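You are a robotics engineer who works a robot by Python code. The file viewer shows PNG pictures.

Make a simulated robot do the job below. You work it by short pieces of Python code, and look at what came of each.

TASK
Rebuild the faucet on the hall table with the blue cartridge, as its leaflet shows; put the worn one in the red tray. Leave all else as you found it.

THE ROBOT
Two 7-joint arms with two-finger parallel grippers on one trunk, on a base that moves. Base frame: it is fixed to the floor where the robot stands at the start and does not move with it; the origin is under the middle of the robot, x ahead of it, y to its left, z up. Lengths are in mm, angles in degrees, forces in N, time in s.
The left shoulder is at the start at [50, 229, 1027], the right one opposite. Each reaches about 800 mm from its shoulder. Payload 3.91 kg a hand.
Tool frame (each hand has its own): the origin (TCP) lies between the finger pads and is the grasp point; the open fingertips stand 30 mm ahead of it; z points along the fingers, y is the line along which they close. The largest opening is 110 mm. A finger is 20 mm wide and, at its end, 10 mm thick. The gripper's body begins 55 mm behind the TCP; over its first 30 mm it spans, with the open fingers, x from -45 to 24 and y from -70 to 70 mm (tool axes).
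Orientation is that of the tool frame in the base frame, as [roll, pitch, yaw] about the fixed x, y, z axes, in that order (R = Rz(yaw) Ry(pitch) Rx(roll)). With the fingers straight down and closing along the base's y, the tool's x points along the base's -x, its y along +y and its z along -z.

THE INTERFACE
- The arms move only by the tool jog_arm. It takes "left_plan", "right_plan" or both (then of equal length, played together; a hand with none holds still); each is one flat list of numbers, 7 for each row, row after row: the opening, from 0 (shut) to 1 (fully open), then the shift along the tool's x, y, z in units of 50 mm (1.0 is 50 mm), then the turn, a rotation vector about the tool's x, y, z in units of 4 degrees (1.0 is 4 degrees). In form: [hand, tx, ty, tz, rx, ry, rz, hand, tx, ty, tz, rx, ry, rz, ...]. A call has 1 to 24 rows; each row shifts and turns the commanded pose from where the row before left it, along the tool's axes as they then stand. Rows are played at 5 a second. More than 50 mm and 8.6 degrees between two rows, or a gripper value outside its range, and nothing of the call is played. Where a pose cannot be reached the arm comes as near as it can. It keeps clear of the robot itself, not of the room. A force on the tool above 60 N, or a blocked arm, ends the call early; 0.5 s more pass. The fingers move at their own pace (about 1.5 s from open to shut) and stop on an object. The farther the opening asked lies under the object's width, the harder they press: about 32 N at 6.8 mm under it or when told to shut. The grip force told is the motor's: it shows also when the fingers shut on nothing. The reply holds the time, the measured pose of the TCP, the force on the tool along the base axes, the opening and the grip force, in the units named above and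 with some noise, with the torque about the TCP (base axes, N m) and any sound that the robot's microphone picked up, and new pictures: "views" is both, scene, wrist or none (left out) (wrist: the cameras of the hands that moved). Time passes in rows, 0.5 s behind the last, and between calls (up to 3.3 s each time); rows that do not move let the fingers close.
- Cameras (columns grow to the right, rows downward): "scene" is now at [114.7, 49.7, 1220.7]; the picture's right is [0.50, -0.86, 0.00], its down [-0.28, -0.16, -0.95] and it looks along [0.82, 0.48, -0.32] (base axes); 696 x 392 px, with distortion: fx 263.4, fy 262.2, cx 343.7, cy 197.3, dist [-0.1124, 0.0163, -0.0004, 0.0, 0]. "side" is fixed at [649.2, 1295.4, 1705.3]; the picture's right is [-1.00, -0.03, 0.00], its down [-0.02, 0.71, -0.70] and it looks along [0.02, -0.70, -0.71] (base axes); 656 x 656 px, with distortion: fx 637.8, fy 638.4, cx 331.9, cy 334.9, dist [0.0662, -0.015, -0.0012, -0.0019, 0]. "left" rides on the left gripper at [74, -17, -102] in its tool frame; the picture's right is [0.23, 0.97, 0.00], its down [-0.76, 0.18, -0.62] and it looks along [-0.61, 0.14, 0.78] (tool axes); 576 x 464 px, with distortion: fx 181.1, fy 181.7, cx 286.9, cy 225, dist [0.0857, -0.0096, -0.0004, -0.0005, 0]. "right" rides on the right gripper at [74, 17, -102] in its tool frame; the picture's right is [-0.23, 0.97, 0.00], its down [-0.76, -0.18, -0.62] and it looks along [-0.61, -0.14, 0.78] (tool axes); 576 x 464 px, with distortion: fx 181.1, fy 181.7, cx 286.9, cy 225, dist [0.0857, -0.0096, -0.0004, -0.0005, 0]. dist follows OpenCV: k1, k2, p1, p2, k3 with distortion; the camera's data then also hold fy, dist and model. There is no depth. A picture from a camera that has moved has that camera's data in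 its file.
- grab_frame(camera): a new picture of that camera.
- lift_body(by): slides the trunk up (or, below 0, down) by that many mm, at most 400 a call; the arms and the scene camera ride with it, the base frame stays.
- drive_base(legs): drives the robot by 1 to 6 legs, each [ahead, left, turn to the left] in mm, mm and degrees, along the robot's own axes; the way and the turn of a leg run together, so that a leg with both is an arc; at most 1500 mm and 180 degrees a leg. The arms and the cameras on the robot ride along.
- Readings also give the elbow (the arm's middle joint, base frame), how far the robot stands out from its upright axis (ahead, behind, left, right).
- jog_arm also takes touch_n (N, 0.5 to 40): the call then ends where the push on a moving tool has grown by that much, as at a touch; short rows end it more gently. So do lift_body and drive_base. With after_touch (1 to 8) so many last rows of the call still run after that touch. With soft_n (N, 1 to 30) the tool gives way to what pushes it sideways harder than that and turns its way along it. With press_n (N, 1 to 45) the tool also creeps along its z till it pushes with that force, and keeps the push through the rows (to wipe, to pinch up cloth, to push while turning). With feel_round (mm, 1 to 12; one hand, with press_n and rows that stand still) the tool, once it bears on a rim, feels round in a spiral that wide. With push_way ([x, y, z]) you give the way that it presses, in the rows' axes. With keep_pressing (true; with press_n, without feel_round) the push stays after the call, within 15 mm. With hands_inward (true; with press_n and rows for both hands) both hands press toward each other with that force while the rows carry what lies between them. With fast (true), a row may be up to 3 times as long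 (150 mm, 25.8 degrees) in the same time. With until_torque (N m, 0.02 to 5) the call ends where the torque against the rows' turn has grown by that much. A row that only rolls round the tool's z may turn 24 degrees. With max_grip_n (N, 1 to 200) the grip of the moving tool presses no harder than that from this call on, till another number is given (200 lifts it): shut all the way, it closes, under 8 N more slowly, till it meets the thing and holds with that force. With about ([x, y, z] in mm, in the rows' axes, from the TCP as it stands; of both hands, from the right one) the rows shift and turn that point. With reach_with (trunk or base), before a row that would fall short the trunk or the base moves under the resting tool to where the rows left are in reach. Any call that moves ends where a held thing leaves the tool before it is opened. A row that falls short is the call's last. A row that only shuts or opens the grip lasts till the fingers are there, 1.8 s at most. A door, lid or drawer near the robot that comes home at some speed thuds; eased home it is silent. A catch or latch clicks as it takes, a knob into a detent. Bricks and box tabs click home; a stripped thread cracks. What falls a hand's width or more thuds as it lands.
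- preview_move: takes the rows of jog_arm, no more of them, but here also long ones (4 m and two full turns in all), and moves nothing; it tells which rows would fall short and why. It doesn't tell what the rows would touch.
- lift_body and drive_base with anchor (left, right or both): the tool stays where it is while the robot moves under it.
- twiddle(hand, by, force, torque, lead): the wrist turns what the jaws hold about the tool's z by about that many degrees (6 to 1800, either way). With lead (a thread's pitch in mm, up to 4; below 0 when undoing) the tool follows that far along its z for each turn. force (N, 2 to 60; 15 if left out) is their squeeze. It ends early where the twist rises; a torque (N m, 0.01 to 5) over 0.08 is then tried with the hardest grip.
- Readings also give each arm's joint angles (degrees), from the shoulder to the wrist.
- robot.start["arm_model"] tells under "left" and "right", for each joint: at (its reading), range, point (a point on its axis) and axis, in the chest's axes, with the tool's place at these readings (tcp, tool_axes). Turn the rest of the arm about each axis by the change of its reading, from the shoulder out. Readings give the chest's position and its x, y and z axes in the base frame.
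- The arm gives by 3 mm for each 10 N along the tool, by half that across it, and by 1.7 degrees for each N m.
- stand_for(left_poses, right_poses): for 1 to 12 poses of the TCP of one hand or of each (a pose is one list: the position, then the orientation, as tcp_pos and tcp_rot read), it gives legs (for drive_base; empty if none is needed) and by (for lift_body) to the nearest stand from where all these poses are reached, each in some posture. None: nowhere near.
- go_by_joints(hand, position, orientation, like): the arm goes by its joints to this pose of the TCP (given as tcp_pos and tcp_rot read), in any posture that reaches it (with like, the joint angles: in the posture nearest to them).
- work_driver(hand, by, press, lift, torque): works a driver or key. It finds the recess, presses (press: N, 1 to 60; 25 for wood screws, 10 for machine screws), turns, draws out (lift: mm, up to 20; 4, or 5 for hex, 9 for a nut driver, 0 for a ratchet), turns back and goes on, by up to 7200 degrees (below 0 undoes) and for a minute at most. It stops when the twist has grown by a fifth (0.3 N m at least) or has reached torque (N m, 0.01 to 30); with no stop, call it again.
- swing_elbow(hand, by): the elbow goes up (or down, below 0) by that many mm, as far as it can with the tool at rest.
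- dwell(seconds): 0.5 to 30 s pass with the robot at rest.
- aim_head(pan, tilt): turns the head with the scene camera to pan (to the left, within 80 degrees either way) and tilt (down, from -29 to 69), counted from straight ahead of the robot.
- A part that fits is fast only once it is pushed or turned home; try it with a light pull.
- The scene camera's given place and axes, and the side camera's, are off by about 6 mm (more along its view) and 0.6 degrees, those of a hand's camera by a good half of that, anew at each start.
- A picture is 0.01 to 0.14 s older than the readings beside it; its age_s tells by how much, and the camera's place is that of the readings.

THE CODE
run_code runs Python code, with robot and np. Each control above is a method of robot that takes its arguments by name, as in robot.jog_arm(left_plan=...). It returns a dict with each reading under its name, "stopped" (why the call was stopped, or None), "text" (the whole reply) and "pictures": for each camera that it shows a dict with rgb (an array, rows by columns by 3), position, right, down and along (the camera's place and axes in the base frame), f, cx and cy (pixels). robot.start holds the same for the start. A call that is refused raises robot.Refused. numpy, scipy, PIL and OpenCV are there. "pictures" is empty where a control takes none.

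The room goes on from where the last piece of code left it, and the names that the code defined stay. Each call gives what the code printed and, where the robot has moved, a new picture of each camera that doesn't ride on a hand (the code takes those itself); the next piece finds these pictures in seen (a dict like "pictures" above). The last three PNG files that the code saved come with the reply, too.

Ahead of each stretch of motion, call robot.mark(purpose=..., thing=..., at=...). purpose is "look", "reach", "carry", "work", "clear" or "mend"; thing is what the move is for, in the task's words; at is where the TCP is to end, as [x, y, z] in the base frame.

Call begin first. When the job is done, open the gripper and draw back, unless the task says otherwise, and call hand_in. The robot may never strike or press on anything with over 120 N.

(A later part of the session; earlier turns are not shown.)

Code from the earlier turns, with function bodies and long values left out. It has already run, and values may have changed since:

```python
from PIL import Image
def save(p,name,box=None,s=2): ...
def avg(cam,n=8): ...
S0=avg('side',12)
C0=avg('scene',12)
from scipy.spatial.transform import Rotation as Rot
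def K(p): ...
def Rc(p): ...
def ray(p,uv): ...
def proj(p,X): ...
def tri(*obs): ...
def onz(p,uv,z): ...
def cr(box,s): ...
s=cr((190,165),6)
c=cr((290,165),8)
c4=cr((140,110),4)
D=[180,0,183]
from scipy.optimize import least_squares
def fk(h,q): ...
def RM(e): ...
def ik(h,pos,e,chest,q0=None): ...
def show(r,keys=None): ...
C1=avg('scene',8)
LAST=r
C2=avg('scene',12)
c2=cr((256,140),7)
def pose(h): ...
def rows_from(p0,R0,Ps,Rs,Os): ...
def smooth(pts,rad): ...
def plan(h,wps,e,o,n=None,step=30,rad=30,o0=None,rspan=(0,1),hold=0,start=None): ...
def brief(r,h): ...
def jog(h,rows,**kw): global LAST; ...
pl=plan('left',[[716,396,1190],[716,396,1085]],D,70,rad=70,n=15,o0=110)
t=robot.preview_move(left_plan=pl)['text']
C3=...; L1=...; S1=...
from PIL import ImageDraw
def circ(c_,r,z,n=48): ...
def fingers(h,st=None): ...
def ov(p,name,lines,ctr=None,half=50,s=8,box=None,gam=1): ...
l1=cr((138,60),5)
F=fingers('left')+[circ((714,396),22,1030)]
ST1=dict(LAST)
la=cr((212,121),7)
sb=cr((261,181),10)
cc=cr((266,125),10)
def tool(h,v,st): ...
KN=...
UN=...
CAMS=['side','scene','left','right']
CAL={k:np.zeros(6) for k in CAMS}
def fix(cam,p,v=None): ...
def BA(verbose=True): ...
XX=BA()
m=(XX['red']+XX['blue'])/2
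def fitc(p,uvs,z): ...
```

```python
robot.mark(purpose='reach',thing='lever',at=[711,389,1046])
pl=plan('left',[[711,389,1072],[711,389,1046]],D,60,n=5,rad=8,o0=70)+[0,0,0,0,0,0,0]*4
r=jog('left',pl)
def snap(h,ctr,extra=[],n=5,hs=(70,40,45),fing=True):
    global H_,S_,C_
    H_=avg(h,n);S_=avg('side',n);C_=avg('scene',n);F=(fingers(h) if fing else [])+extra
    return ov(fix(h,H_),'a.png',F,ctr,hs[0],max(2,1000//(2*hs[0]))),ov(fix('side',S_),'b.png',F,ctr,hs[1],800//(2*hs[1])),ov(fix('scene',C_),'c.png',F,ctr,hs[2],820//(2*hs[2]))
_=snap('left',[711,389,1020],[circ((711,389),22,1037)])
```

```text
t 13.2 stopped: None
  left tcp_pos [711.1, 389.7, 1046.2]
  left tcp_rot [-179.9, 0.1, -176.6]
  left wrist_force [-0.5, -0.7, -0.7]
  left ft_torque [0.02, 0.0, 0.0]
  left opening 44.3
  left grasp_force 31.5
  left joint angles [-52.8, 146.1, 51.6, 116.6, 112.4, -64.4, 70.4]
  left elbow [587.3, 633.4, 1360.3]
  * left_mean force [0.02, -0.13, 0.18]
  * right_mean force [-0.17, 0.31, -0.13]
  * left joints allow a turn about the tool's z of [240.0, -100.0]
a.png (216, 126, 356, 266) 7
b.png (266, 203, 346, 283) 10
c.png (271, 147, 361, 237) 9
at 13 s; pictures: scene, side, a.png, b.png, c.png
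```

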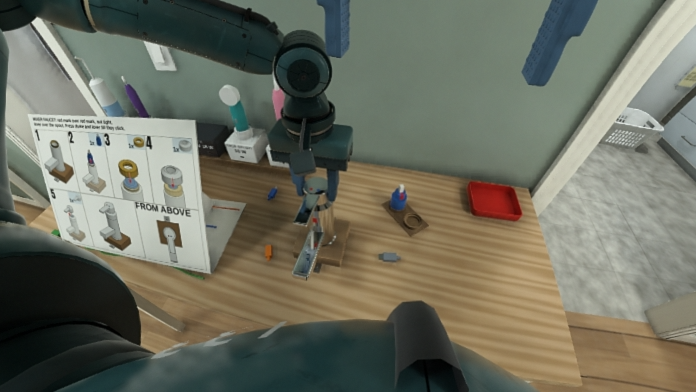

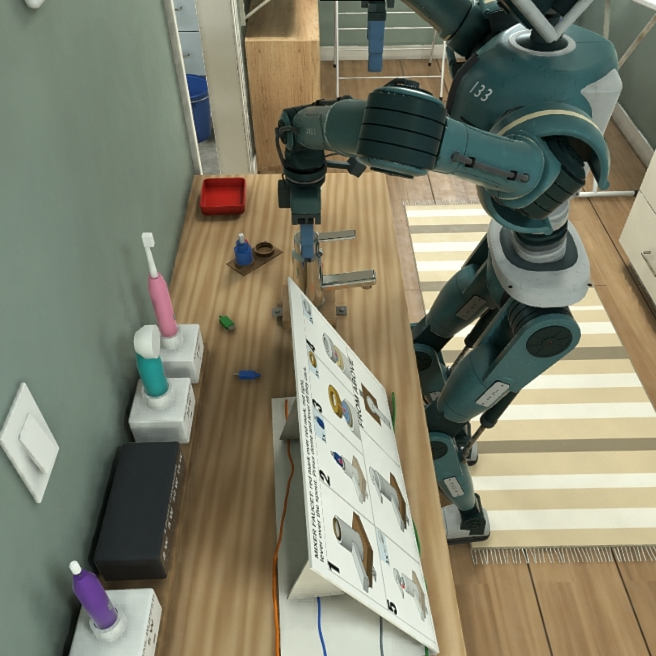

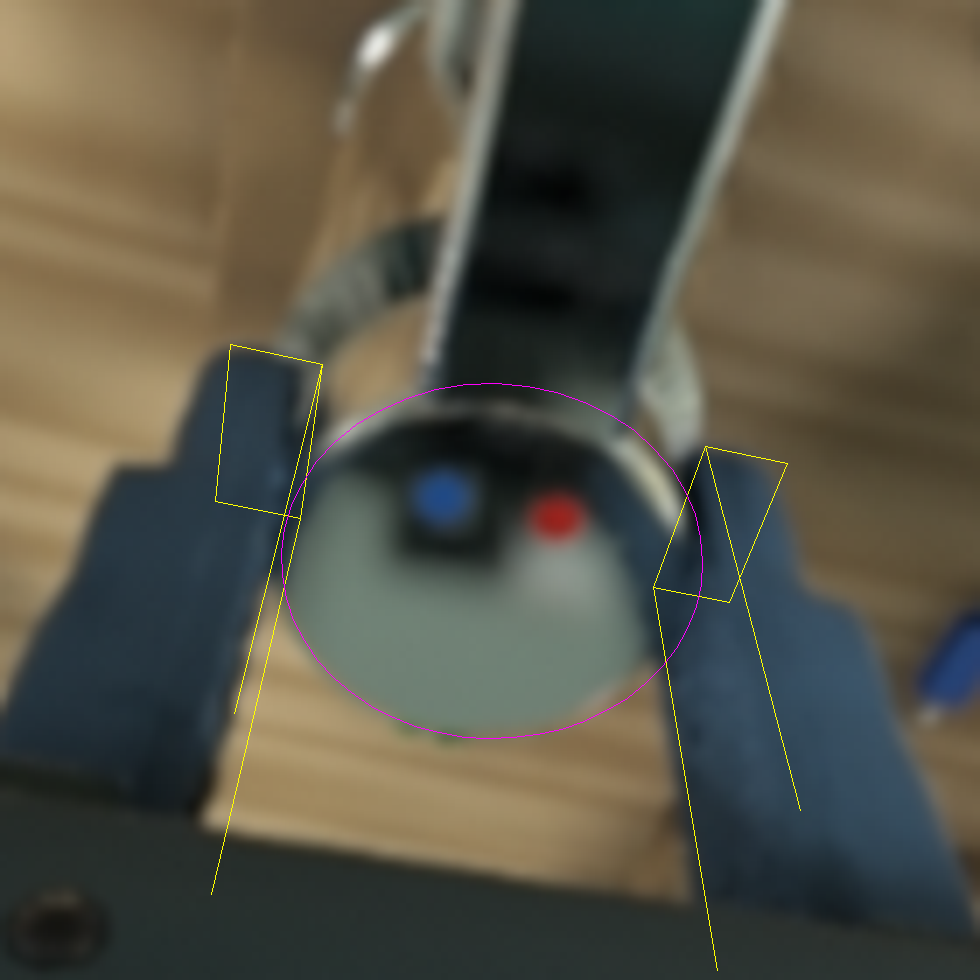

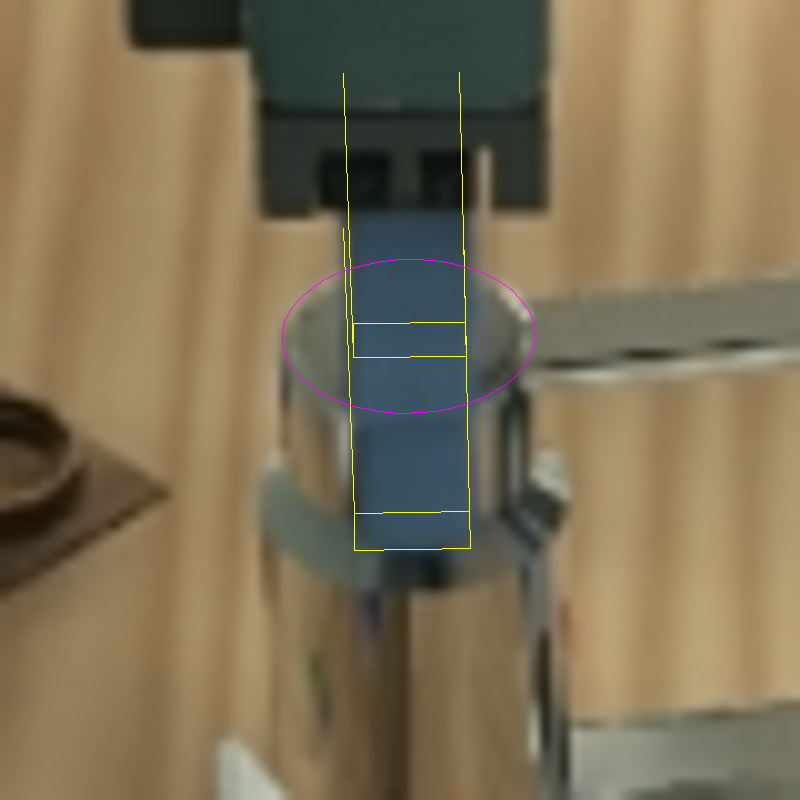

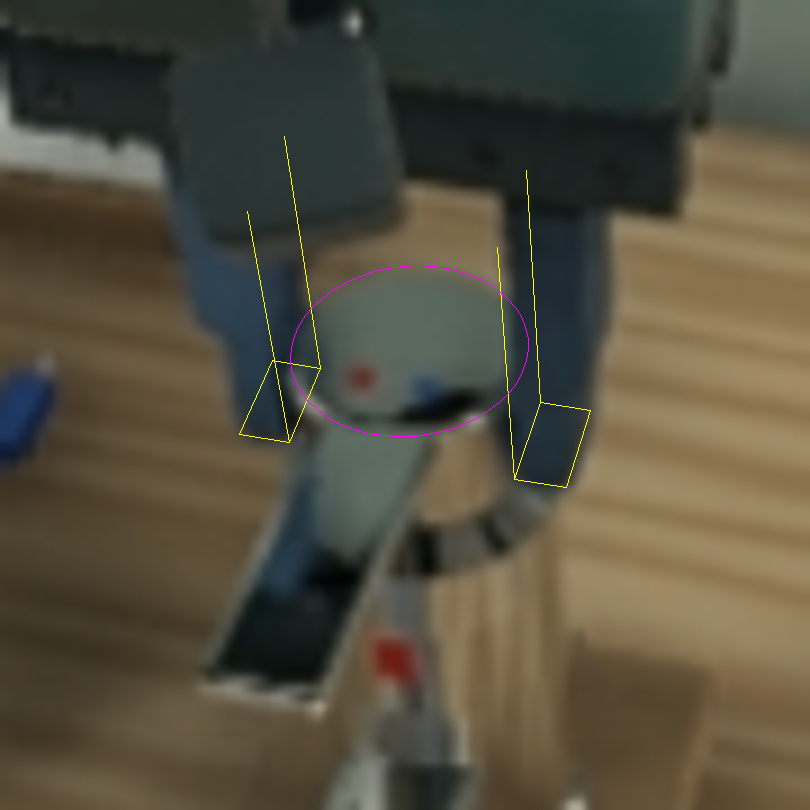

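```python
LEV=dict(LAST);LEV_H,LEV_S,LEV_C=H_,S_,C_
def vrows(h,dzs,o=0,dxy=(0,0)):
    R=pose(h)[1];out=[]
    for dz in dzs: out+=[o/110]+list(R.T@np.array([dxy[0]/len(dzs),dxy[1]/len(dzs),dz])/50)+[0,0,0]
    return [float(x) for x in out]
robot.mark(purpose='work',thing='lever',at=[711,389,1096])
r=jog('left',vrows('left',[2,2,2,2,3,4,6,9,12,8]))
print(r['text'][-400:])
_=snap('left',[711,389,1040],[],hs=(80,50,55),fing=False)
```

```text
t 15.8 stopped: None
  left tcp_pos [712.2, 390.5, 1096.0]
  left tcp_rot [-179.9, 0.1, -176.6]
  left wrist_force [0.3, 0.8, -1.0]
  left ft_torque [0.02, -0.01, -0.04]
  left opening 44.3
  left grasp_force 32.0
  left joint angles [-48.0, 144.6, 55.5, 114.8, 118.4, -71.2, 67.6]
  left elbow [571.0, 638.1, 1373.5]
  * left joints allow a turn about the tool's z of [240.0, -100.0]
  * heard pop
2, -81.3]
right_elbow: [632.0, -9.2, 1370.3]
left joints allow a turn about the tool's z of: [240.0, -100.0]
trunk travel left (down, up): [-427.0, 76.0]
robot x, y, heading: [318.9, 244.1, -0.1]
stands out: [440.0, 295.0, 465.0, 319.0]
chest position: [317.1, 246.4, 1206.9]
chest axes: [[1.0, 0.0001, -0.0001], [-0.0001, 1.0, -0.0001], [0.0001, 0.0001, 1.0]]
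head pan, tilt: [15.6, 48.7]
heard: pop
a.png (205, 98, 365, 258) 6
b.png (256, 184, 356, 284) 8
c.png (260, 128, 370, 238) 7
at 16 s; pictures: scene, side, a.png, b.png, c.png
```

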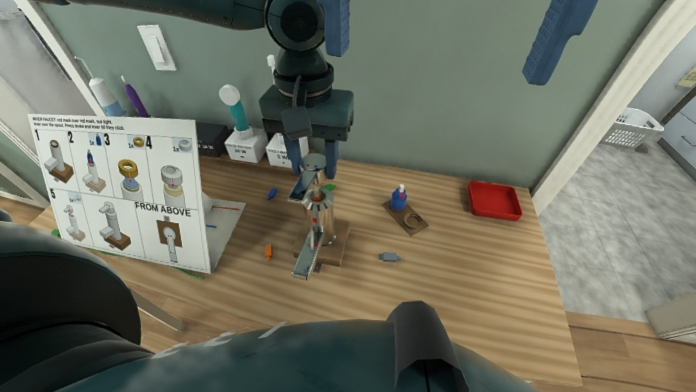

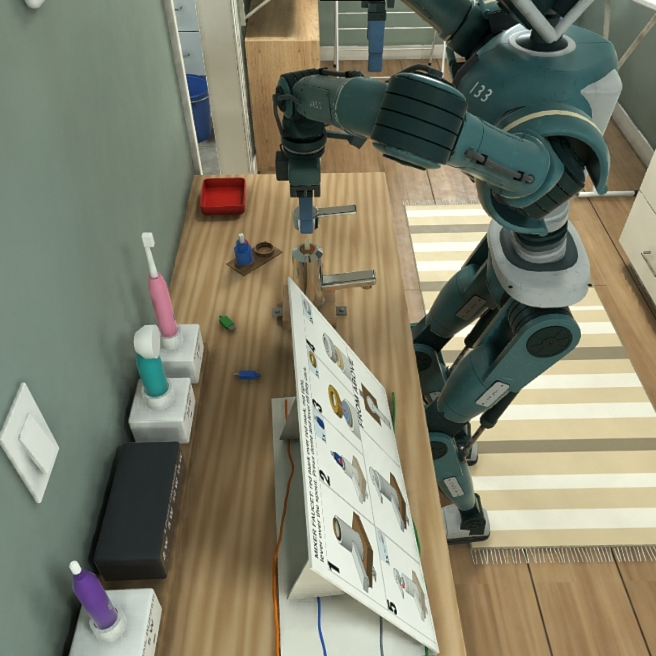

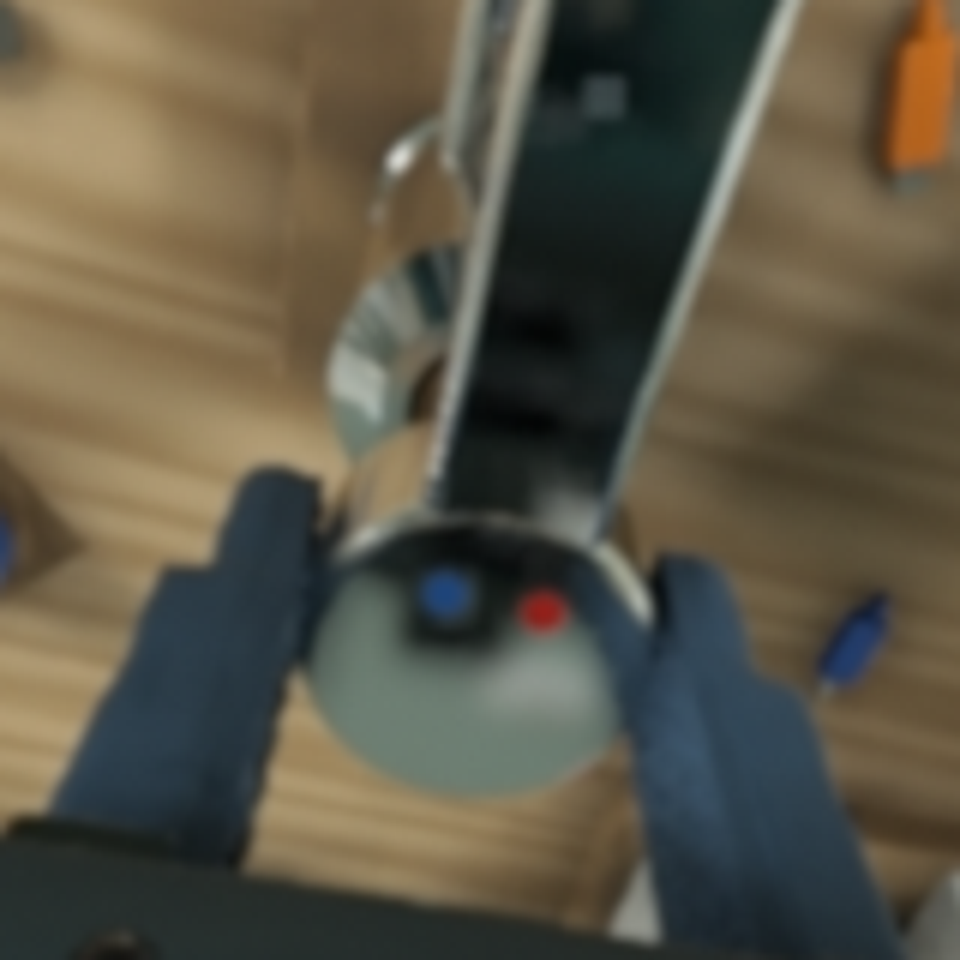

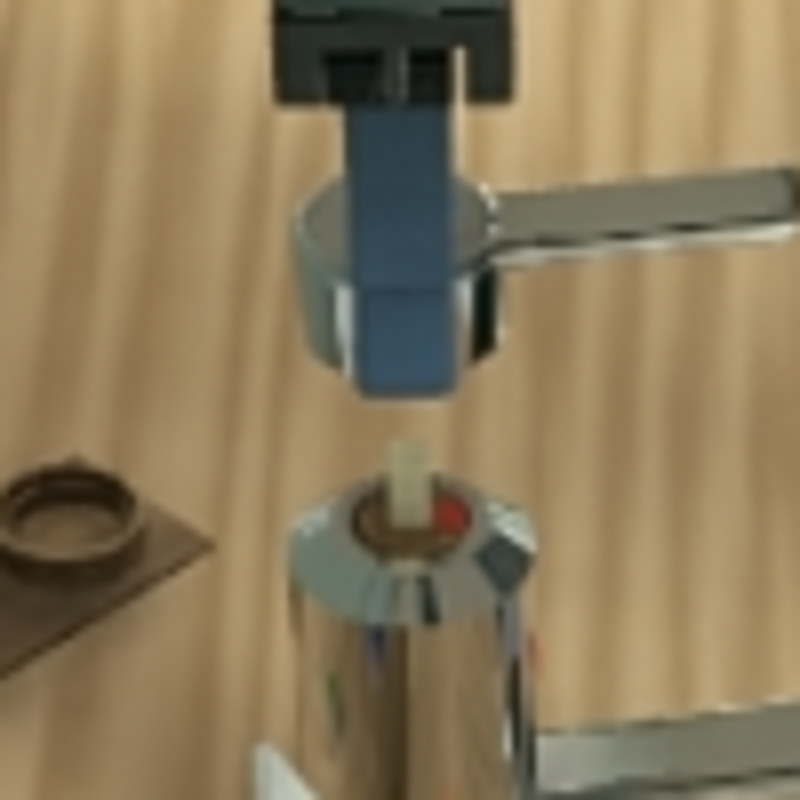

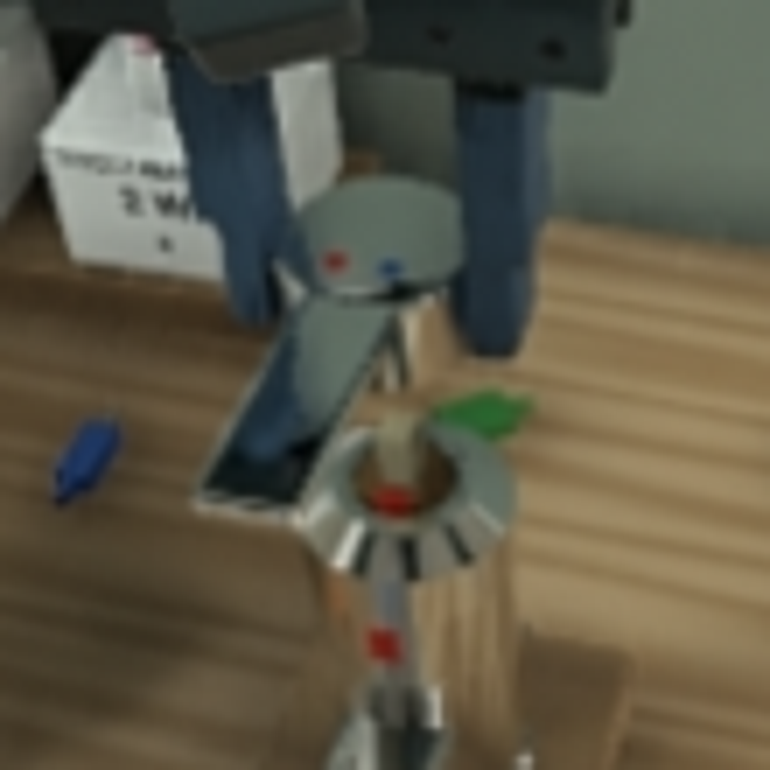

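```python
LEV_H2=H_;LEV2=dict(LAST)
sb=cr((256,184),8);cc=cr((260,128),7);Sf,Cf=fix('side',S_),fix('scene',C_)
print('stem top',tri((Sf,sb(408,452)),(Cf,cc(396,425))))
print('dome hole',tri((Sf,sb(410,522)),(Cf,cc(404,477))))
print('body mark',tri((Sf,sb(533,652)),(Cf,cc(385,646))))
for z in (995,1000,1005): print(z,fitc(Sf,[sb(288,550),sb(537,548),sb(412,624)],z),fitc(Cf,[cc(298,515),cc(516,495),cc(405,580)],z))
pl=plan('left',[[690,440,1125],[570,660,1140]],None,0,n=16,rad=40)
pr=plan('right',[[640,270,1260],[711,389.5,1120],[711,389.5,1070]],D,76,n=16,rad=50,o0=110)
t=robot.preview_move(left_plan=pl,right_plan=pr)['text'];print(t)
if t.startswith('every row'):
    robot.mark(purpose='reach',thing='dome',at=[711,389.5,1020])
    r=robot.jog_arm(left_plan=pl,right_plan=pr);LAST={**LAST,**r};brief(r,'left');brief(r,'right')
    ST2=dict(LAST)
    ha,sb,cc=snap('right',[711,389,1020],[])
```

```text
stem top (array([ 711. ,  389.6, 1029. ]), [0.1, 0.1])
dome hole (array([ 711.2,  389.2, 1009.7]), [0.3, 0.3])
body mark (array([684.7, 388.3, 973.1]), [0.7, 0.7])
995 [711.3 378.9  28. ] [718.  392.   28.2]
1000 [710.9 385.3  27.8] [713.9 390.2  27.8]
1005 [710.4 391.7  27.6] [709.9 388.4  27.4]
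left hand would fall short: row 16 (row 16: joint 1, 6 at its end (1 is at the shoulder); short by 8.0 mm and 0.0 degrees; another posture of the arm reaches the last pose; with reach_with the robot looks for a place from which the rows are in reach)
at 16 s; pictures: scene, side
```

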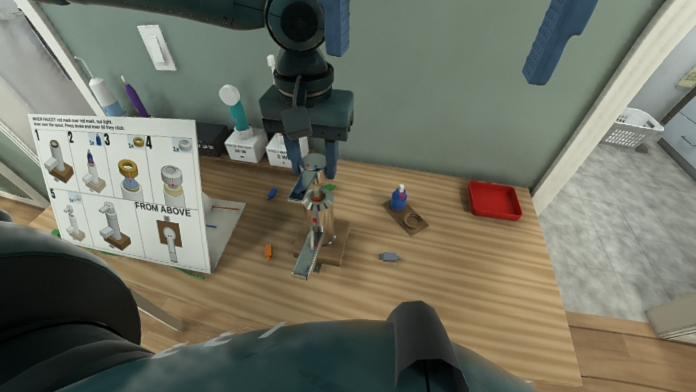

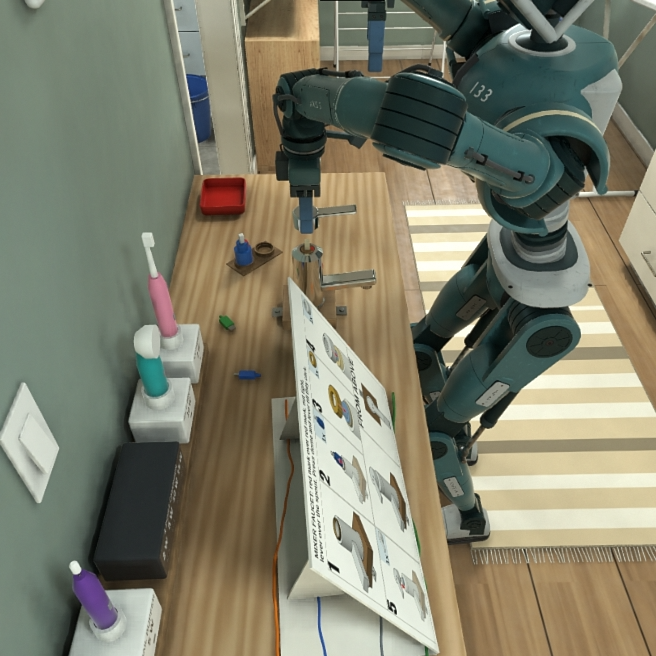

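```python
pl=plan('left',[[690,440,1125],[605,635,1140]],None,0,n=16,rad=40)
t=robot.preview_move(left_plan=pl,right_plan=pr)['text'];print(t)
if t.startswith('every row'):
    robot.mark(purpose='reach',thing='dome',at=[711,389.5,1020])
    r=robot.jog_arm(left_plan=pl,right_plan=pr);LAST={**LAST,**r};brief(r,'left');brief(r,'right')
    ST2=dict(LAST)
    ha,sb,cc=snap('right',[711,389,1020],[])
```

```text
every row is in reach
t 19.7 stopped: None
  left tcp_pos [606.3, 634.5, 1141.5]
  left tcp_rot [179.7, -0.3, -176.7]
  left wrist_force [-0.6, -0.2, -0.9]
  left ft_torque [-0.01, 0.0, -0.02]
  left opening 44.3
  left grasp_force 31.4
  left joint angles [-19.8, 87.5, 48.2, 126.0, 105.7, -114.5, 41.2]
  left elbow [382.9, 782.0, 1203.9]
  * left joints allow a turn about the tool's z of [210.0, -130.0]
  * right joints allow a turn about the tool's z of [260.0, -70.0]
t 19.7 stopped: None
  right tcp_pos [711.0, 389.8, 1069.0]
  right tcp_rot [179.9, 0.1, -176.9]
  right wrist_force [0.0, 0.1, -0.7]
  right ft_torque [-0.02, -0.05, -0.01]
  right opening 74.8
  right grasp_force 0.1
  right joint angles [104.1, -10.7, -96.5, 74.7, -74.2, 85.1, -99.1]
  right elbow [655.6, 94.0, 1277.3]
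  * left joints allow a turn about the tool's z of [210.0, -130.0]
  * right joints allow a turn about the tool's z of [260.0, -70.0]
a.png (217, 117, 357, 257) 7
b.png (266, 203, 346, 283) 10
c.png (271, 147, 361, 237) 9
at 20 s; pictures: scene, side, a.png, b.png, c.png
```

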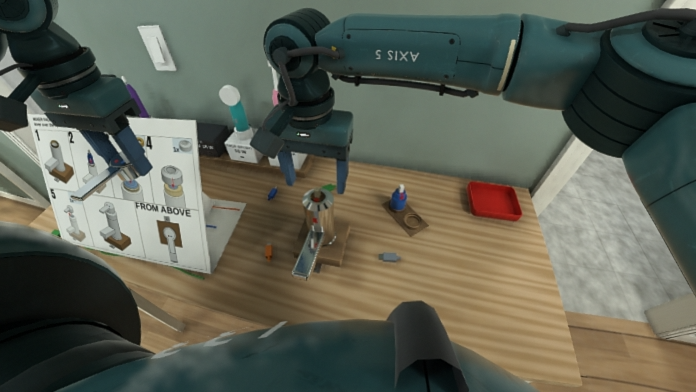

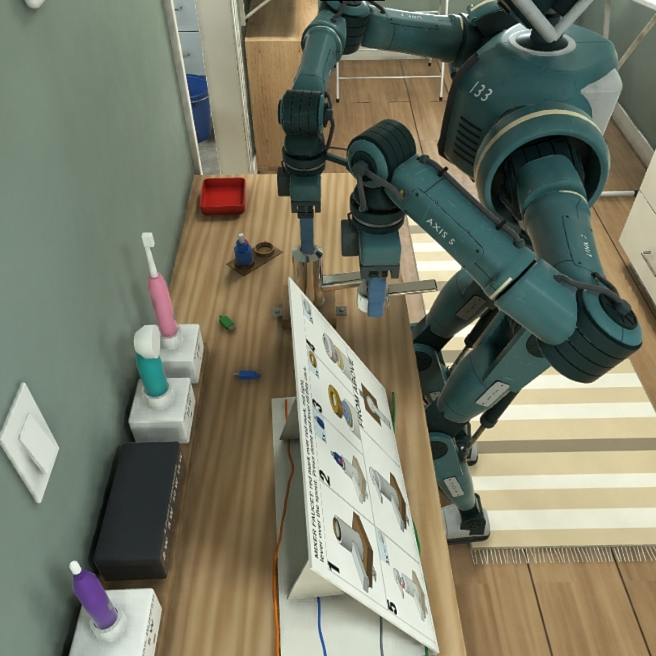

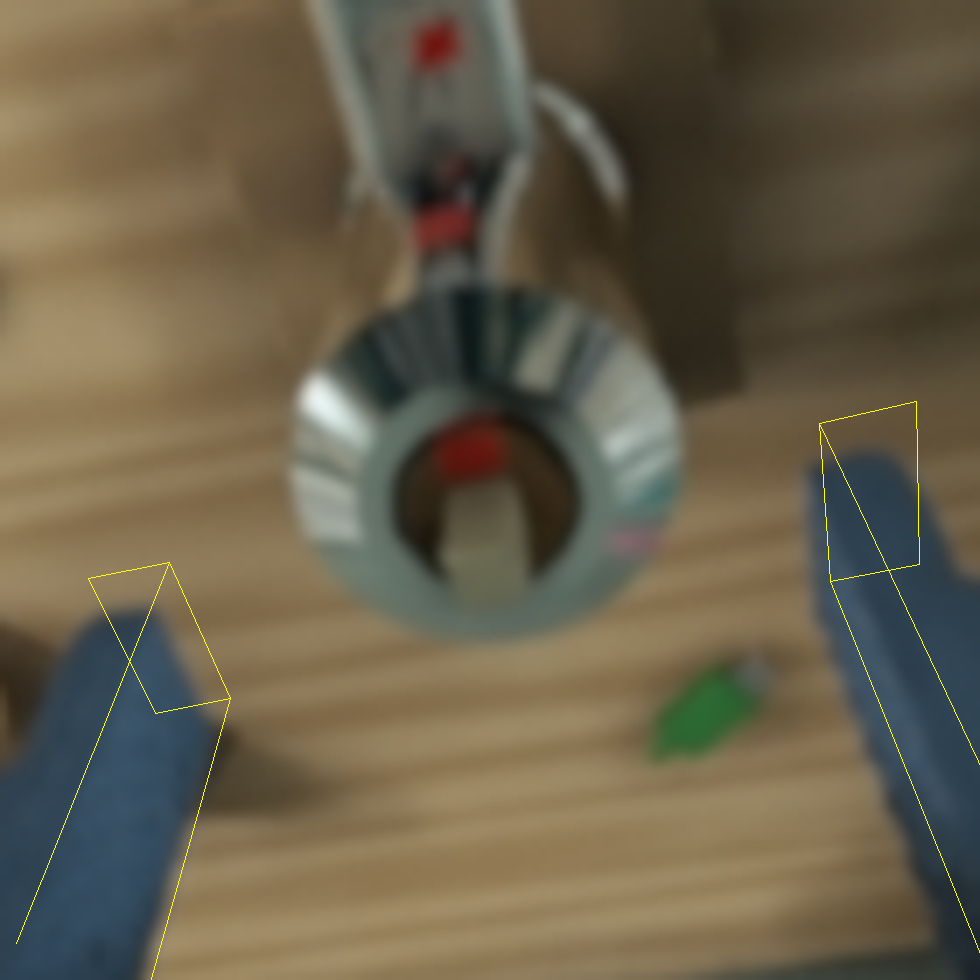

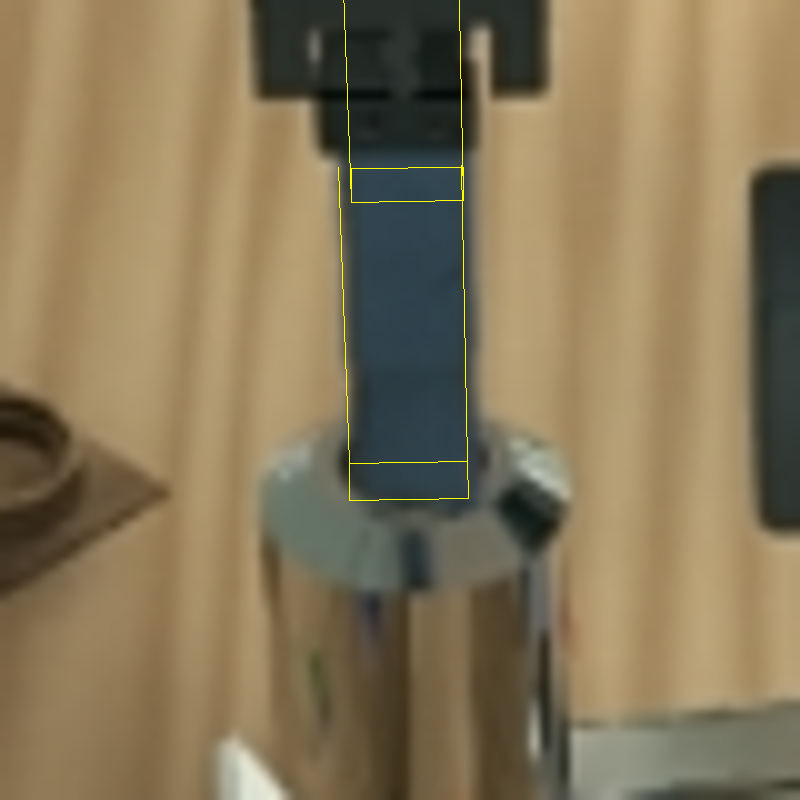

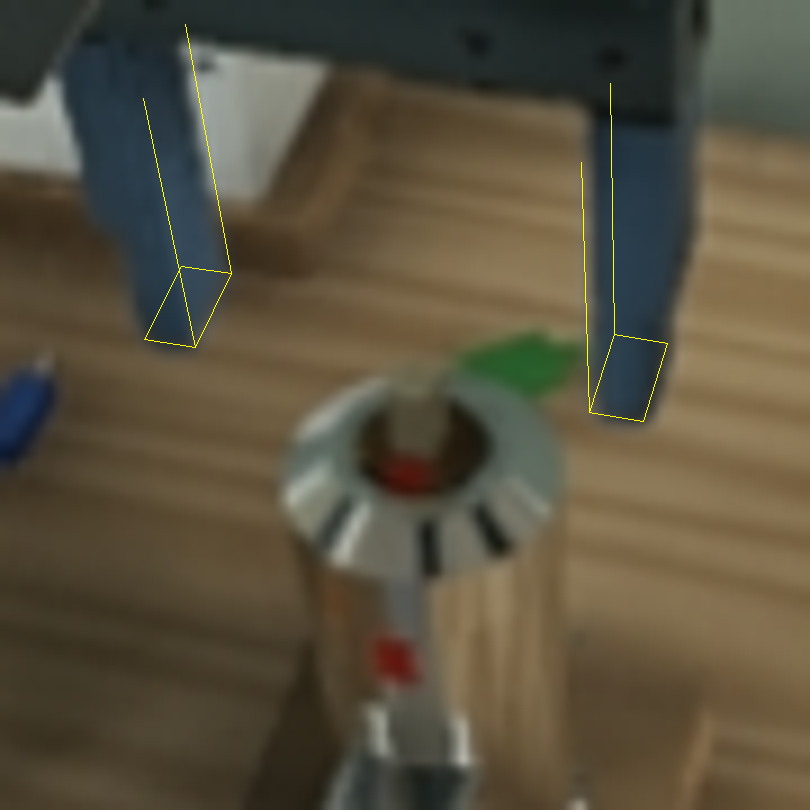

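```python
R1=H_
KN+=[('right',R1,ha(153,609),tool('right',[10,-37.4,30],ST2)),('right',R1,ha(808,464),tool('right',[10,37.4,30],ST2)),('right',R1,ha(216,738),tool('right',[-10,-37.4,30],ST2))]
UN['wstem']=[('side',LEV_S,cr((256,184),8)(408,452)),('scene',C_,cc(419,392)),('right',R1,ha(485,572))]
UN['hole']=[('side',LEV_S,cr((256,184),8)(410,522)),('scene',C_,cc(423,446)),('right',R1,ha(486,500))]
UN['bmark']=[('side',S_,sb(568,628)),('scene',C_,cc(395,661)),('right',R1,ha(445,227))]
UN['green'].append(('right',R1,ha(704,712)))
XX=BA()
robot.mark(purpose='reach',thing='dome',at=[711,389.7,1020])
r=jog('right',plan('right',[[711,389.7,1020]],D,70,n=5,o0=75)+[0,0,0,0,0,0,0]*4)
ha,sb,cc=snap('right',[711,389,1000],[circ((711,389.7),28,1003),circ((711,389.7),28,984)])
```

```text
side [ 1.82 -6.5   2.8  -0.15 -0.18  0.18]
scene [ 5.8  -2.29  2.83 -0.01  0.01 -0.01]
left [ 2.05  2.4  -1.09  0.37  0.1  -0.06]
right [ 1.45 -4.95  1.11 -0.01  0.02 -0.2 ]
red [ 701.   394.2 1037.5]
blue [ 701.8  382.4 1037.5]
stem [853.1 248.6 932.9]
sc2 [777.6 205.6 857.7]
sc [851.3 284.8 857.3]
sc3 [818.1 168.5 858.1]
green [866.7 426.1 861.9]
orange [656.9 491.4 863.8]
lTR [ 722.7  600.6 1123.4]
tc [ 549.3 -122.   855.2]
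wstem [ 711.8  388.9 1027.3]
hole [ 711.7  389.3 1009.2]
bmark [686.5 388.1 972.4]
res 1.34 0.36
t 22.2 stopped: None
  right tcp_pos [710.0, 389.1, 1019.2]
  right tcp_rot [179.9, 0.0, -176.9]
  right wrist_force [0.6, -0.4, 0.0]
  right ft_torque [-0.02, -0.02, 0.01]
  right opening 54.0
  right grasp_force 31.5
  right joint angles [100.4, -11.2, -101.1, 75.8, -76.7, 80.1, -98.3]
  right elbow [665.3, 98.8, 1255.4]
  * left_mean force [0.08, -0.24, -1.14]
  * right_mean force [0.4, -0.26, 0.01]
  * right joints allow a turn about the tool's z of [270.0, -70.0]
a.png (217, 141, 357, 281) 7
b.png (267, 212, 347, 292) 10
c.png (272, 154, 362, 244) 9
at 22 s; pictures: scene, side, a.png, b.png, c.png
```

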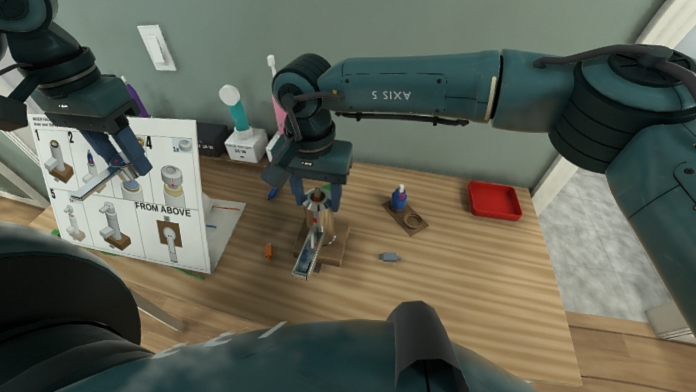

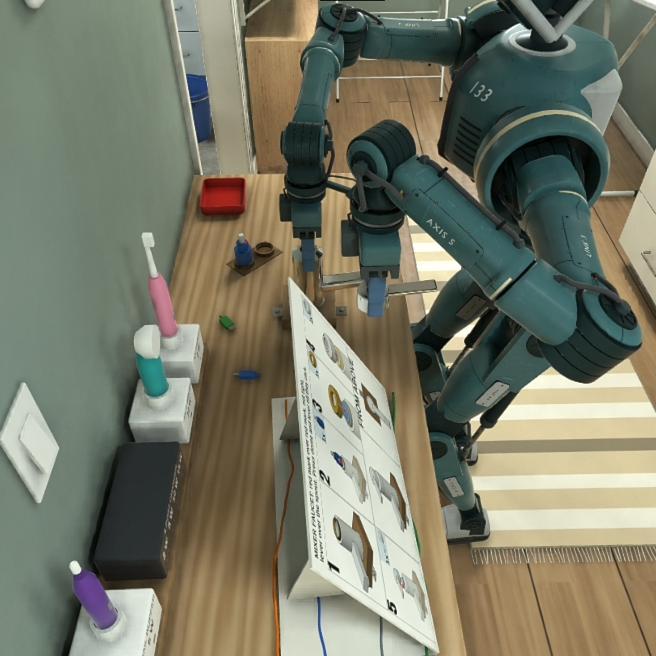

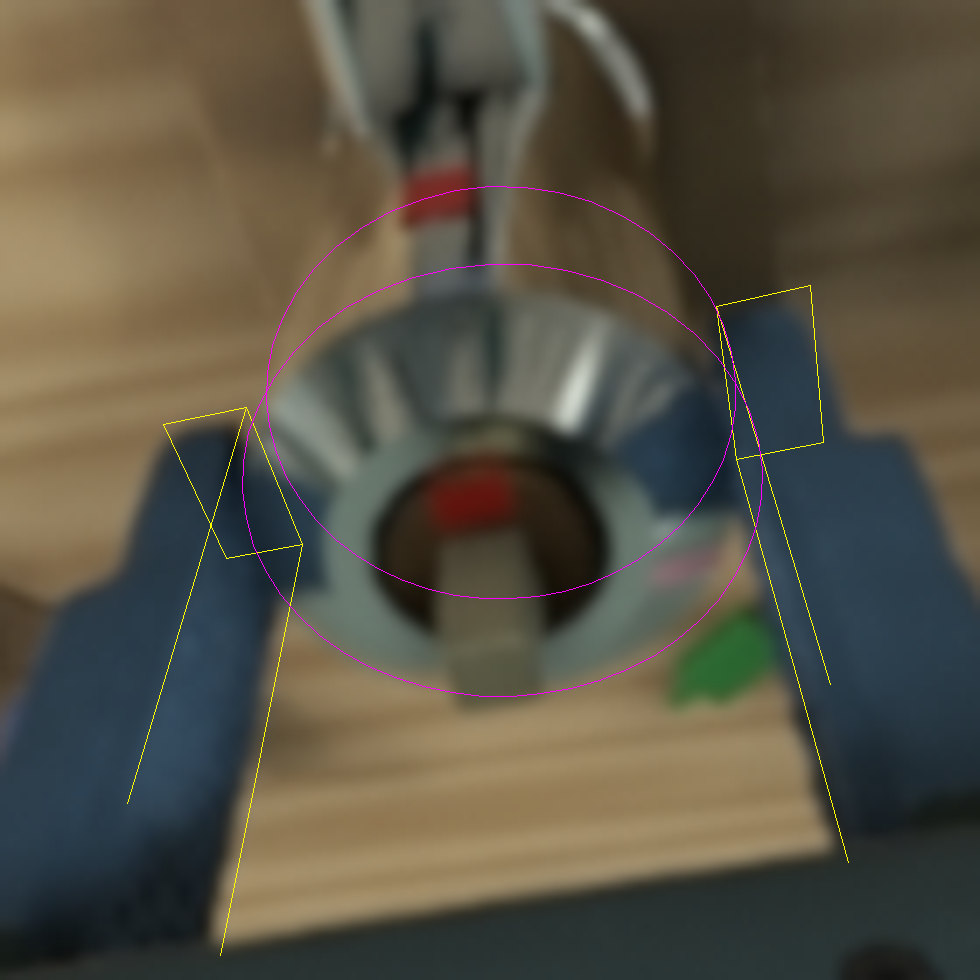

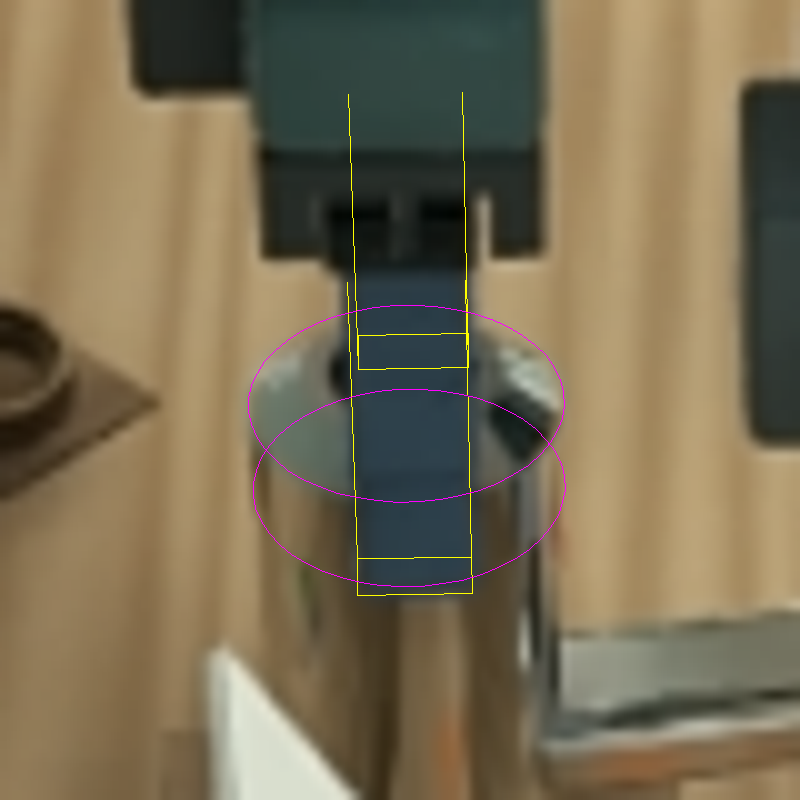

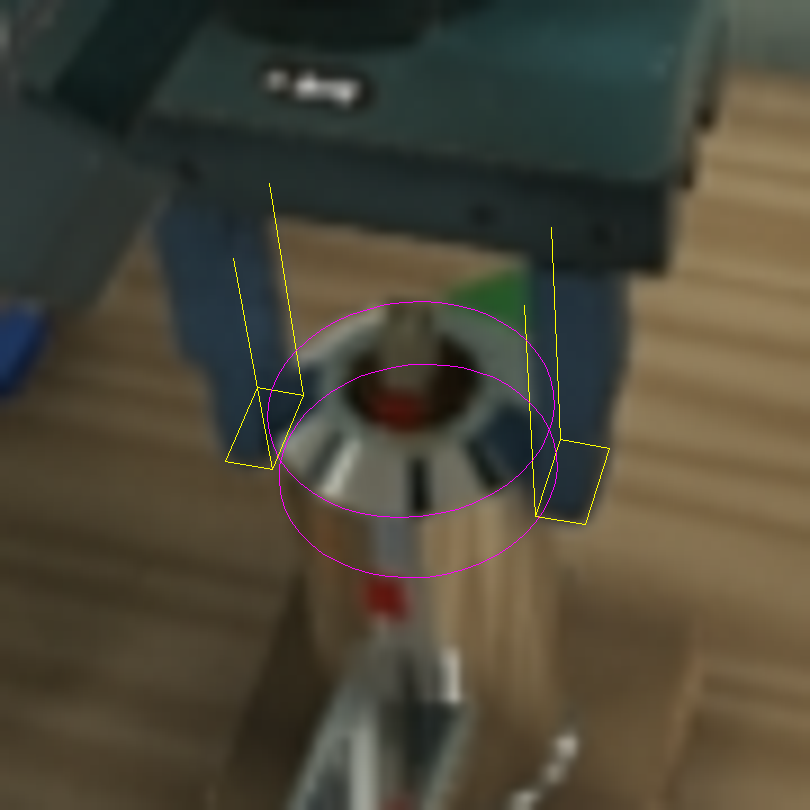

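```python
DOME=dict(LAST);DOME_H,DOME_S,DOME_C=H_,S_,C_
robot.mark(purpose='work',thing='dome',at=[711,389.5,1083])
r=jog('right',vrows('right',[2,2,2,2,3,5,8,12,16,12]))
ha,sb,cc=snap('right',[711,389,1015],[],hs=(70,45,45),fing=False)
```

```text
t 24.6 stopped: None
  right tcp_pos [710.7, 388.9, 1084.2]
  right tcp_rot [179.9, 0.0, -176.9]
  right wrist_force [-0.2, 0.8, -0.4]
  right ft_torque [-0.01, 0.01, 0.01]
  right opening 54.0
  right grasp_force 31.6
  right joint angles [106.0, -10.5, -95.5, 74.4, -72.5, 86.3, -99.5]
  right elbow [659.3, 92.0, 1289.3]
  * right joints allow a turn about the tool's z of [250.0, -70.0]
  * heard pop
a.png (216, 114, 356, 254) 7
b.png (262, 201, 352, 291) 8
c.png (272, 149, 362, 239) 9
at 25 s; pictures: scene, side, a.png, b.png, c.png
```

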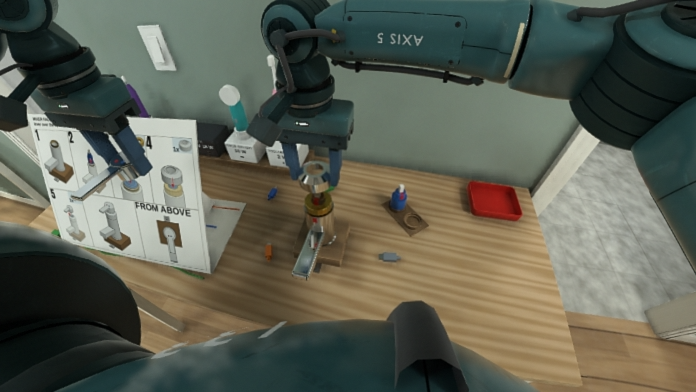

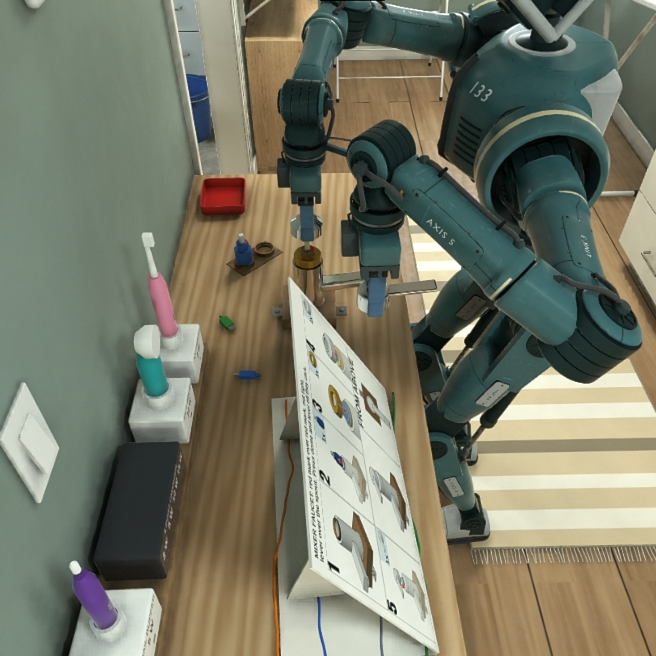

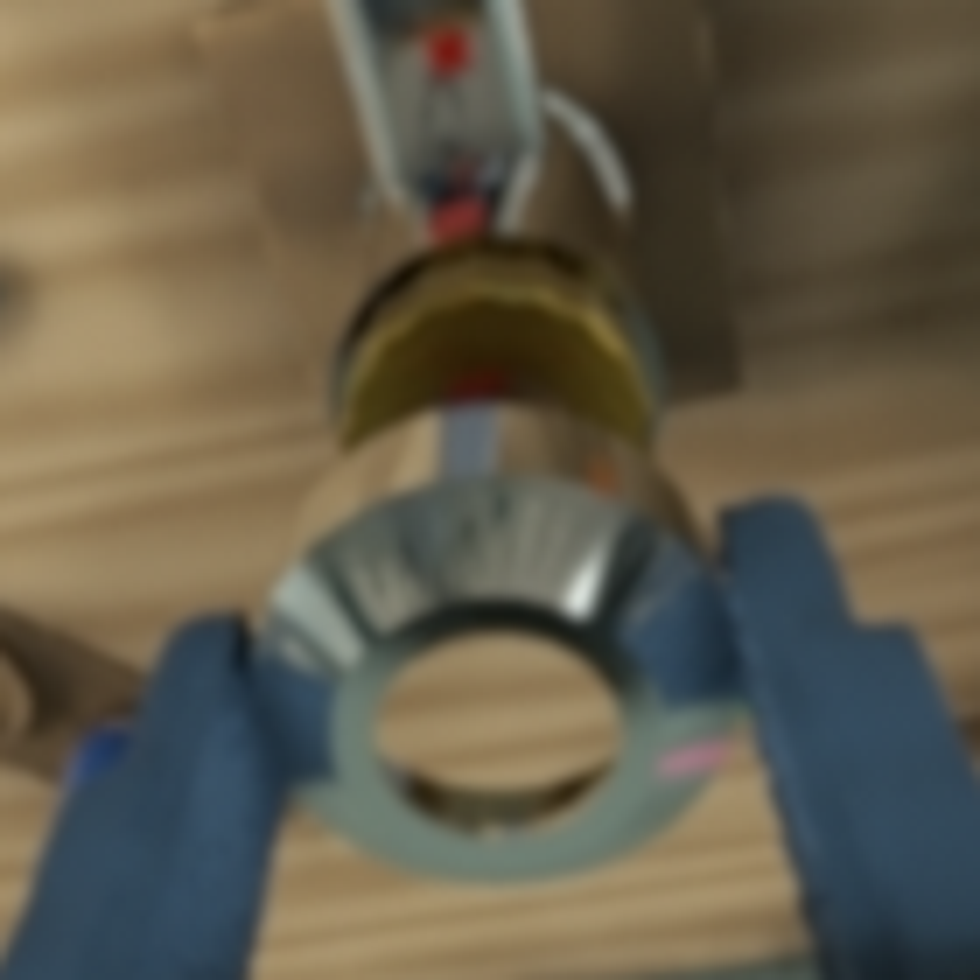

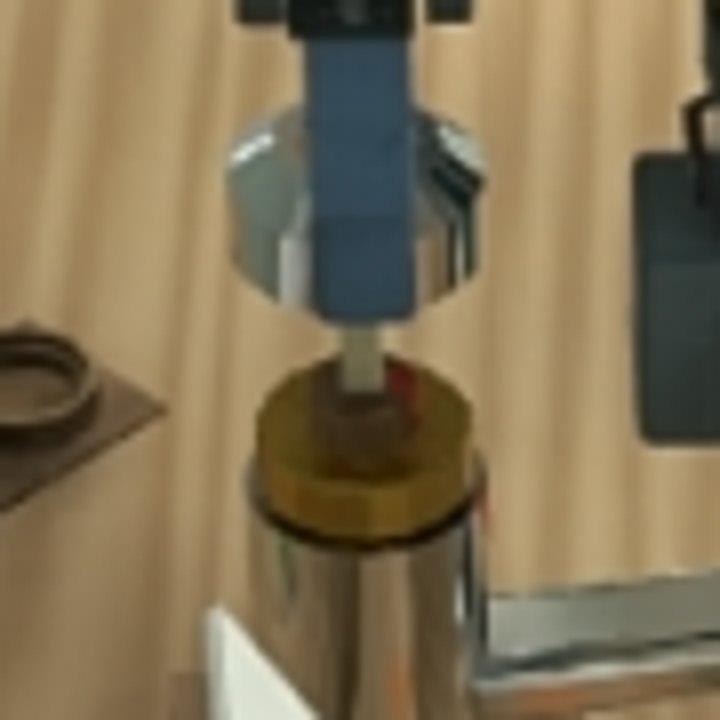

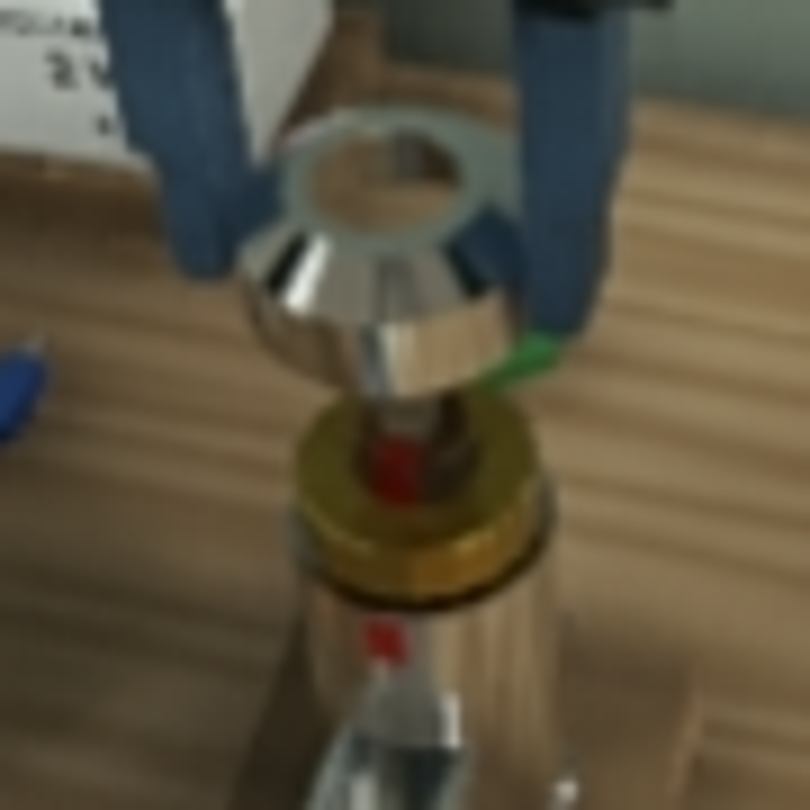

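```python
DOME_H2=H_;DOME2=dict(LAST);NUT_S0,NUT_C0=S_,C_
Sf,Cf=fix('side',S_),fix('scene',C_)
for z in (993,996,999): print(z,fitc(Sf,[sb(256,422),sb(473,422),sb(365,485),sb(365,354)],z),fitc(Cf,[cc(295,475),cc(541,460),cc(410,553)],z))
robot.mark(purpose='carry',thing='dome',at=[680,135,894])
pr=plan('right',[[700,290,1085],[680,135,985],[680,135,906]],D,0,rad=60,step=35)
t=robot.preview_move(right_plan=pr)['text'];print(t)
if t.startswith('every row'):
    r=jog('right',pr)
    r=jog('right',vrows('right',[-3,-3]+[-1.5]*10),touch_n=3)
    ha,sb,cc=snap('right',[680,135,875],[],hs=(70,45,45),fing=False)
```

```text
993 [711.7 380.2  23.9] [717.7 391.4  24.7]
996 [711.5 384.1  23.8] [715.3 390.3  24.5]
999 [711.2 387.9  23.7] [713.  389.3  24.4]
every row is in reach
t 27.7 stopped: None
  right tcp_pos [679.0, 134.4, 905.5]
  right tcp_rot [179.9, 0.0, -176.9]
  right wrist_force [0.8, 0.4, -0.6]
  right ft_torque [-0.01, -0.01, 0.01]
  right opening 54.0
  right grasp_force 31.5
  right joint angles [93.0, 33.5, -115.4, 117.4, -99.2, 67.8, -97.9]
  right elbow [636.8, -138.2, 1212.4]
  * right joints allow a turn about the tool's z of [270.0, -70.0]
t 29.7 stopped: stopped in row 7 (right hand): the force on the tool changed by as much as was asked; the commanded pose now lies on the row's line, as far along as the tool got
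  right tcp_pos [678.9, 134.3, 895.8]
  right tcp_rot [-180.0, -0.2, -176.9]
  right wrist_force [-0.2, 0.2, 0.3]
  right ft_torque [0.03, 0.03, 0.0]
  right opening 54.0
  right grasp_force 32.2
  right joint angles [91.7, 33.2, -116.1, 116.7, -100.6, 67.0, -97.7]
  right elbow [638.1, -138.5, 1207.7]
  * right joints allow a turn about the tool's z of [290.0, -70.0]
  * stopped in row 7 (right hand) the force on the tool changed by as much as was asked; the commanded pose now lies on the row's line, as far along as the tool got
a.png (215, 140, 355, 280) 7
b.png (283, 181, 373, 271) 8
c.png (397, 235, 487, 325) 9
at 30 s; pictures: scene, side, a.png, b.png, c.png
```

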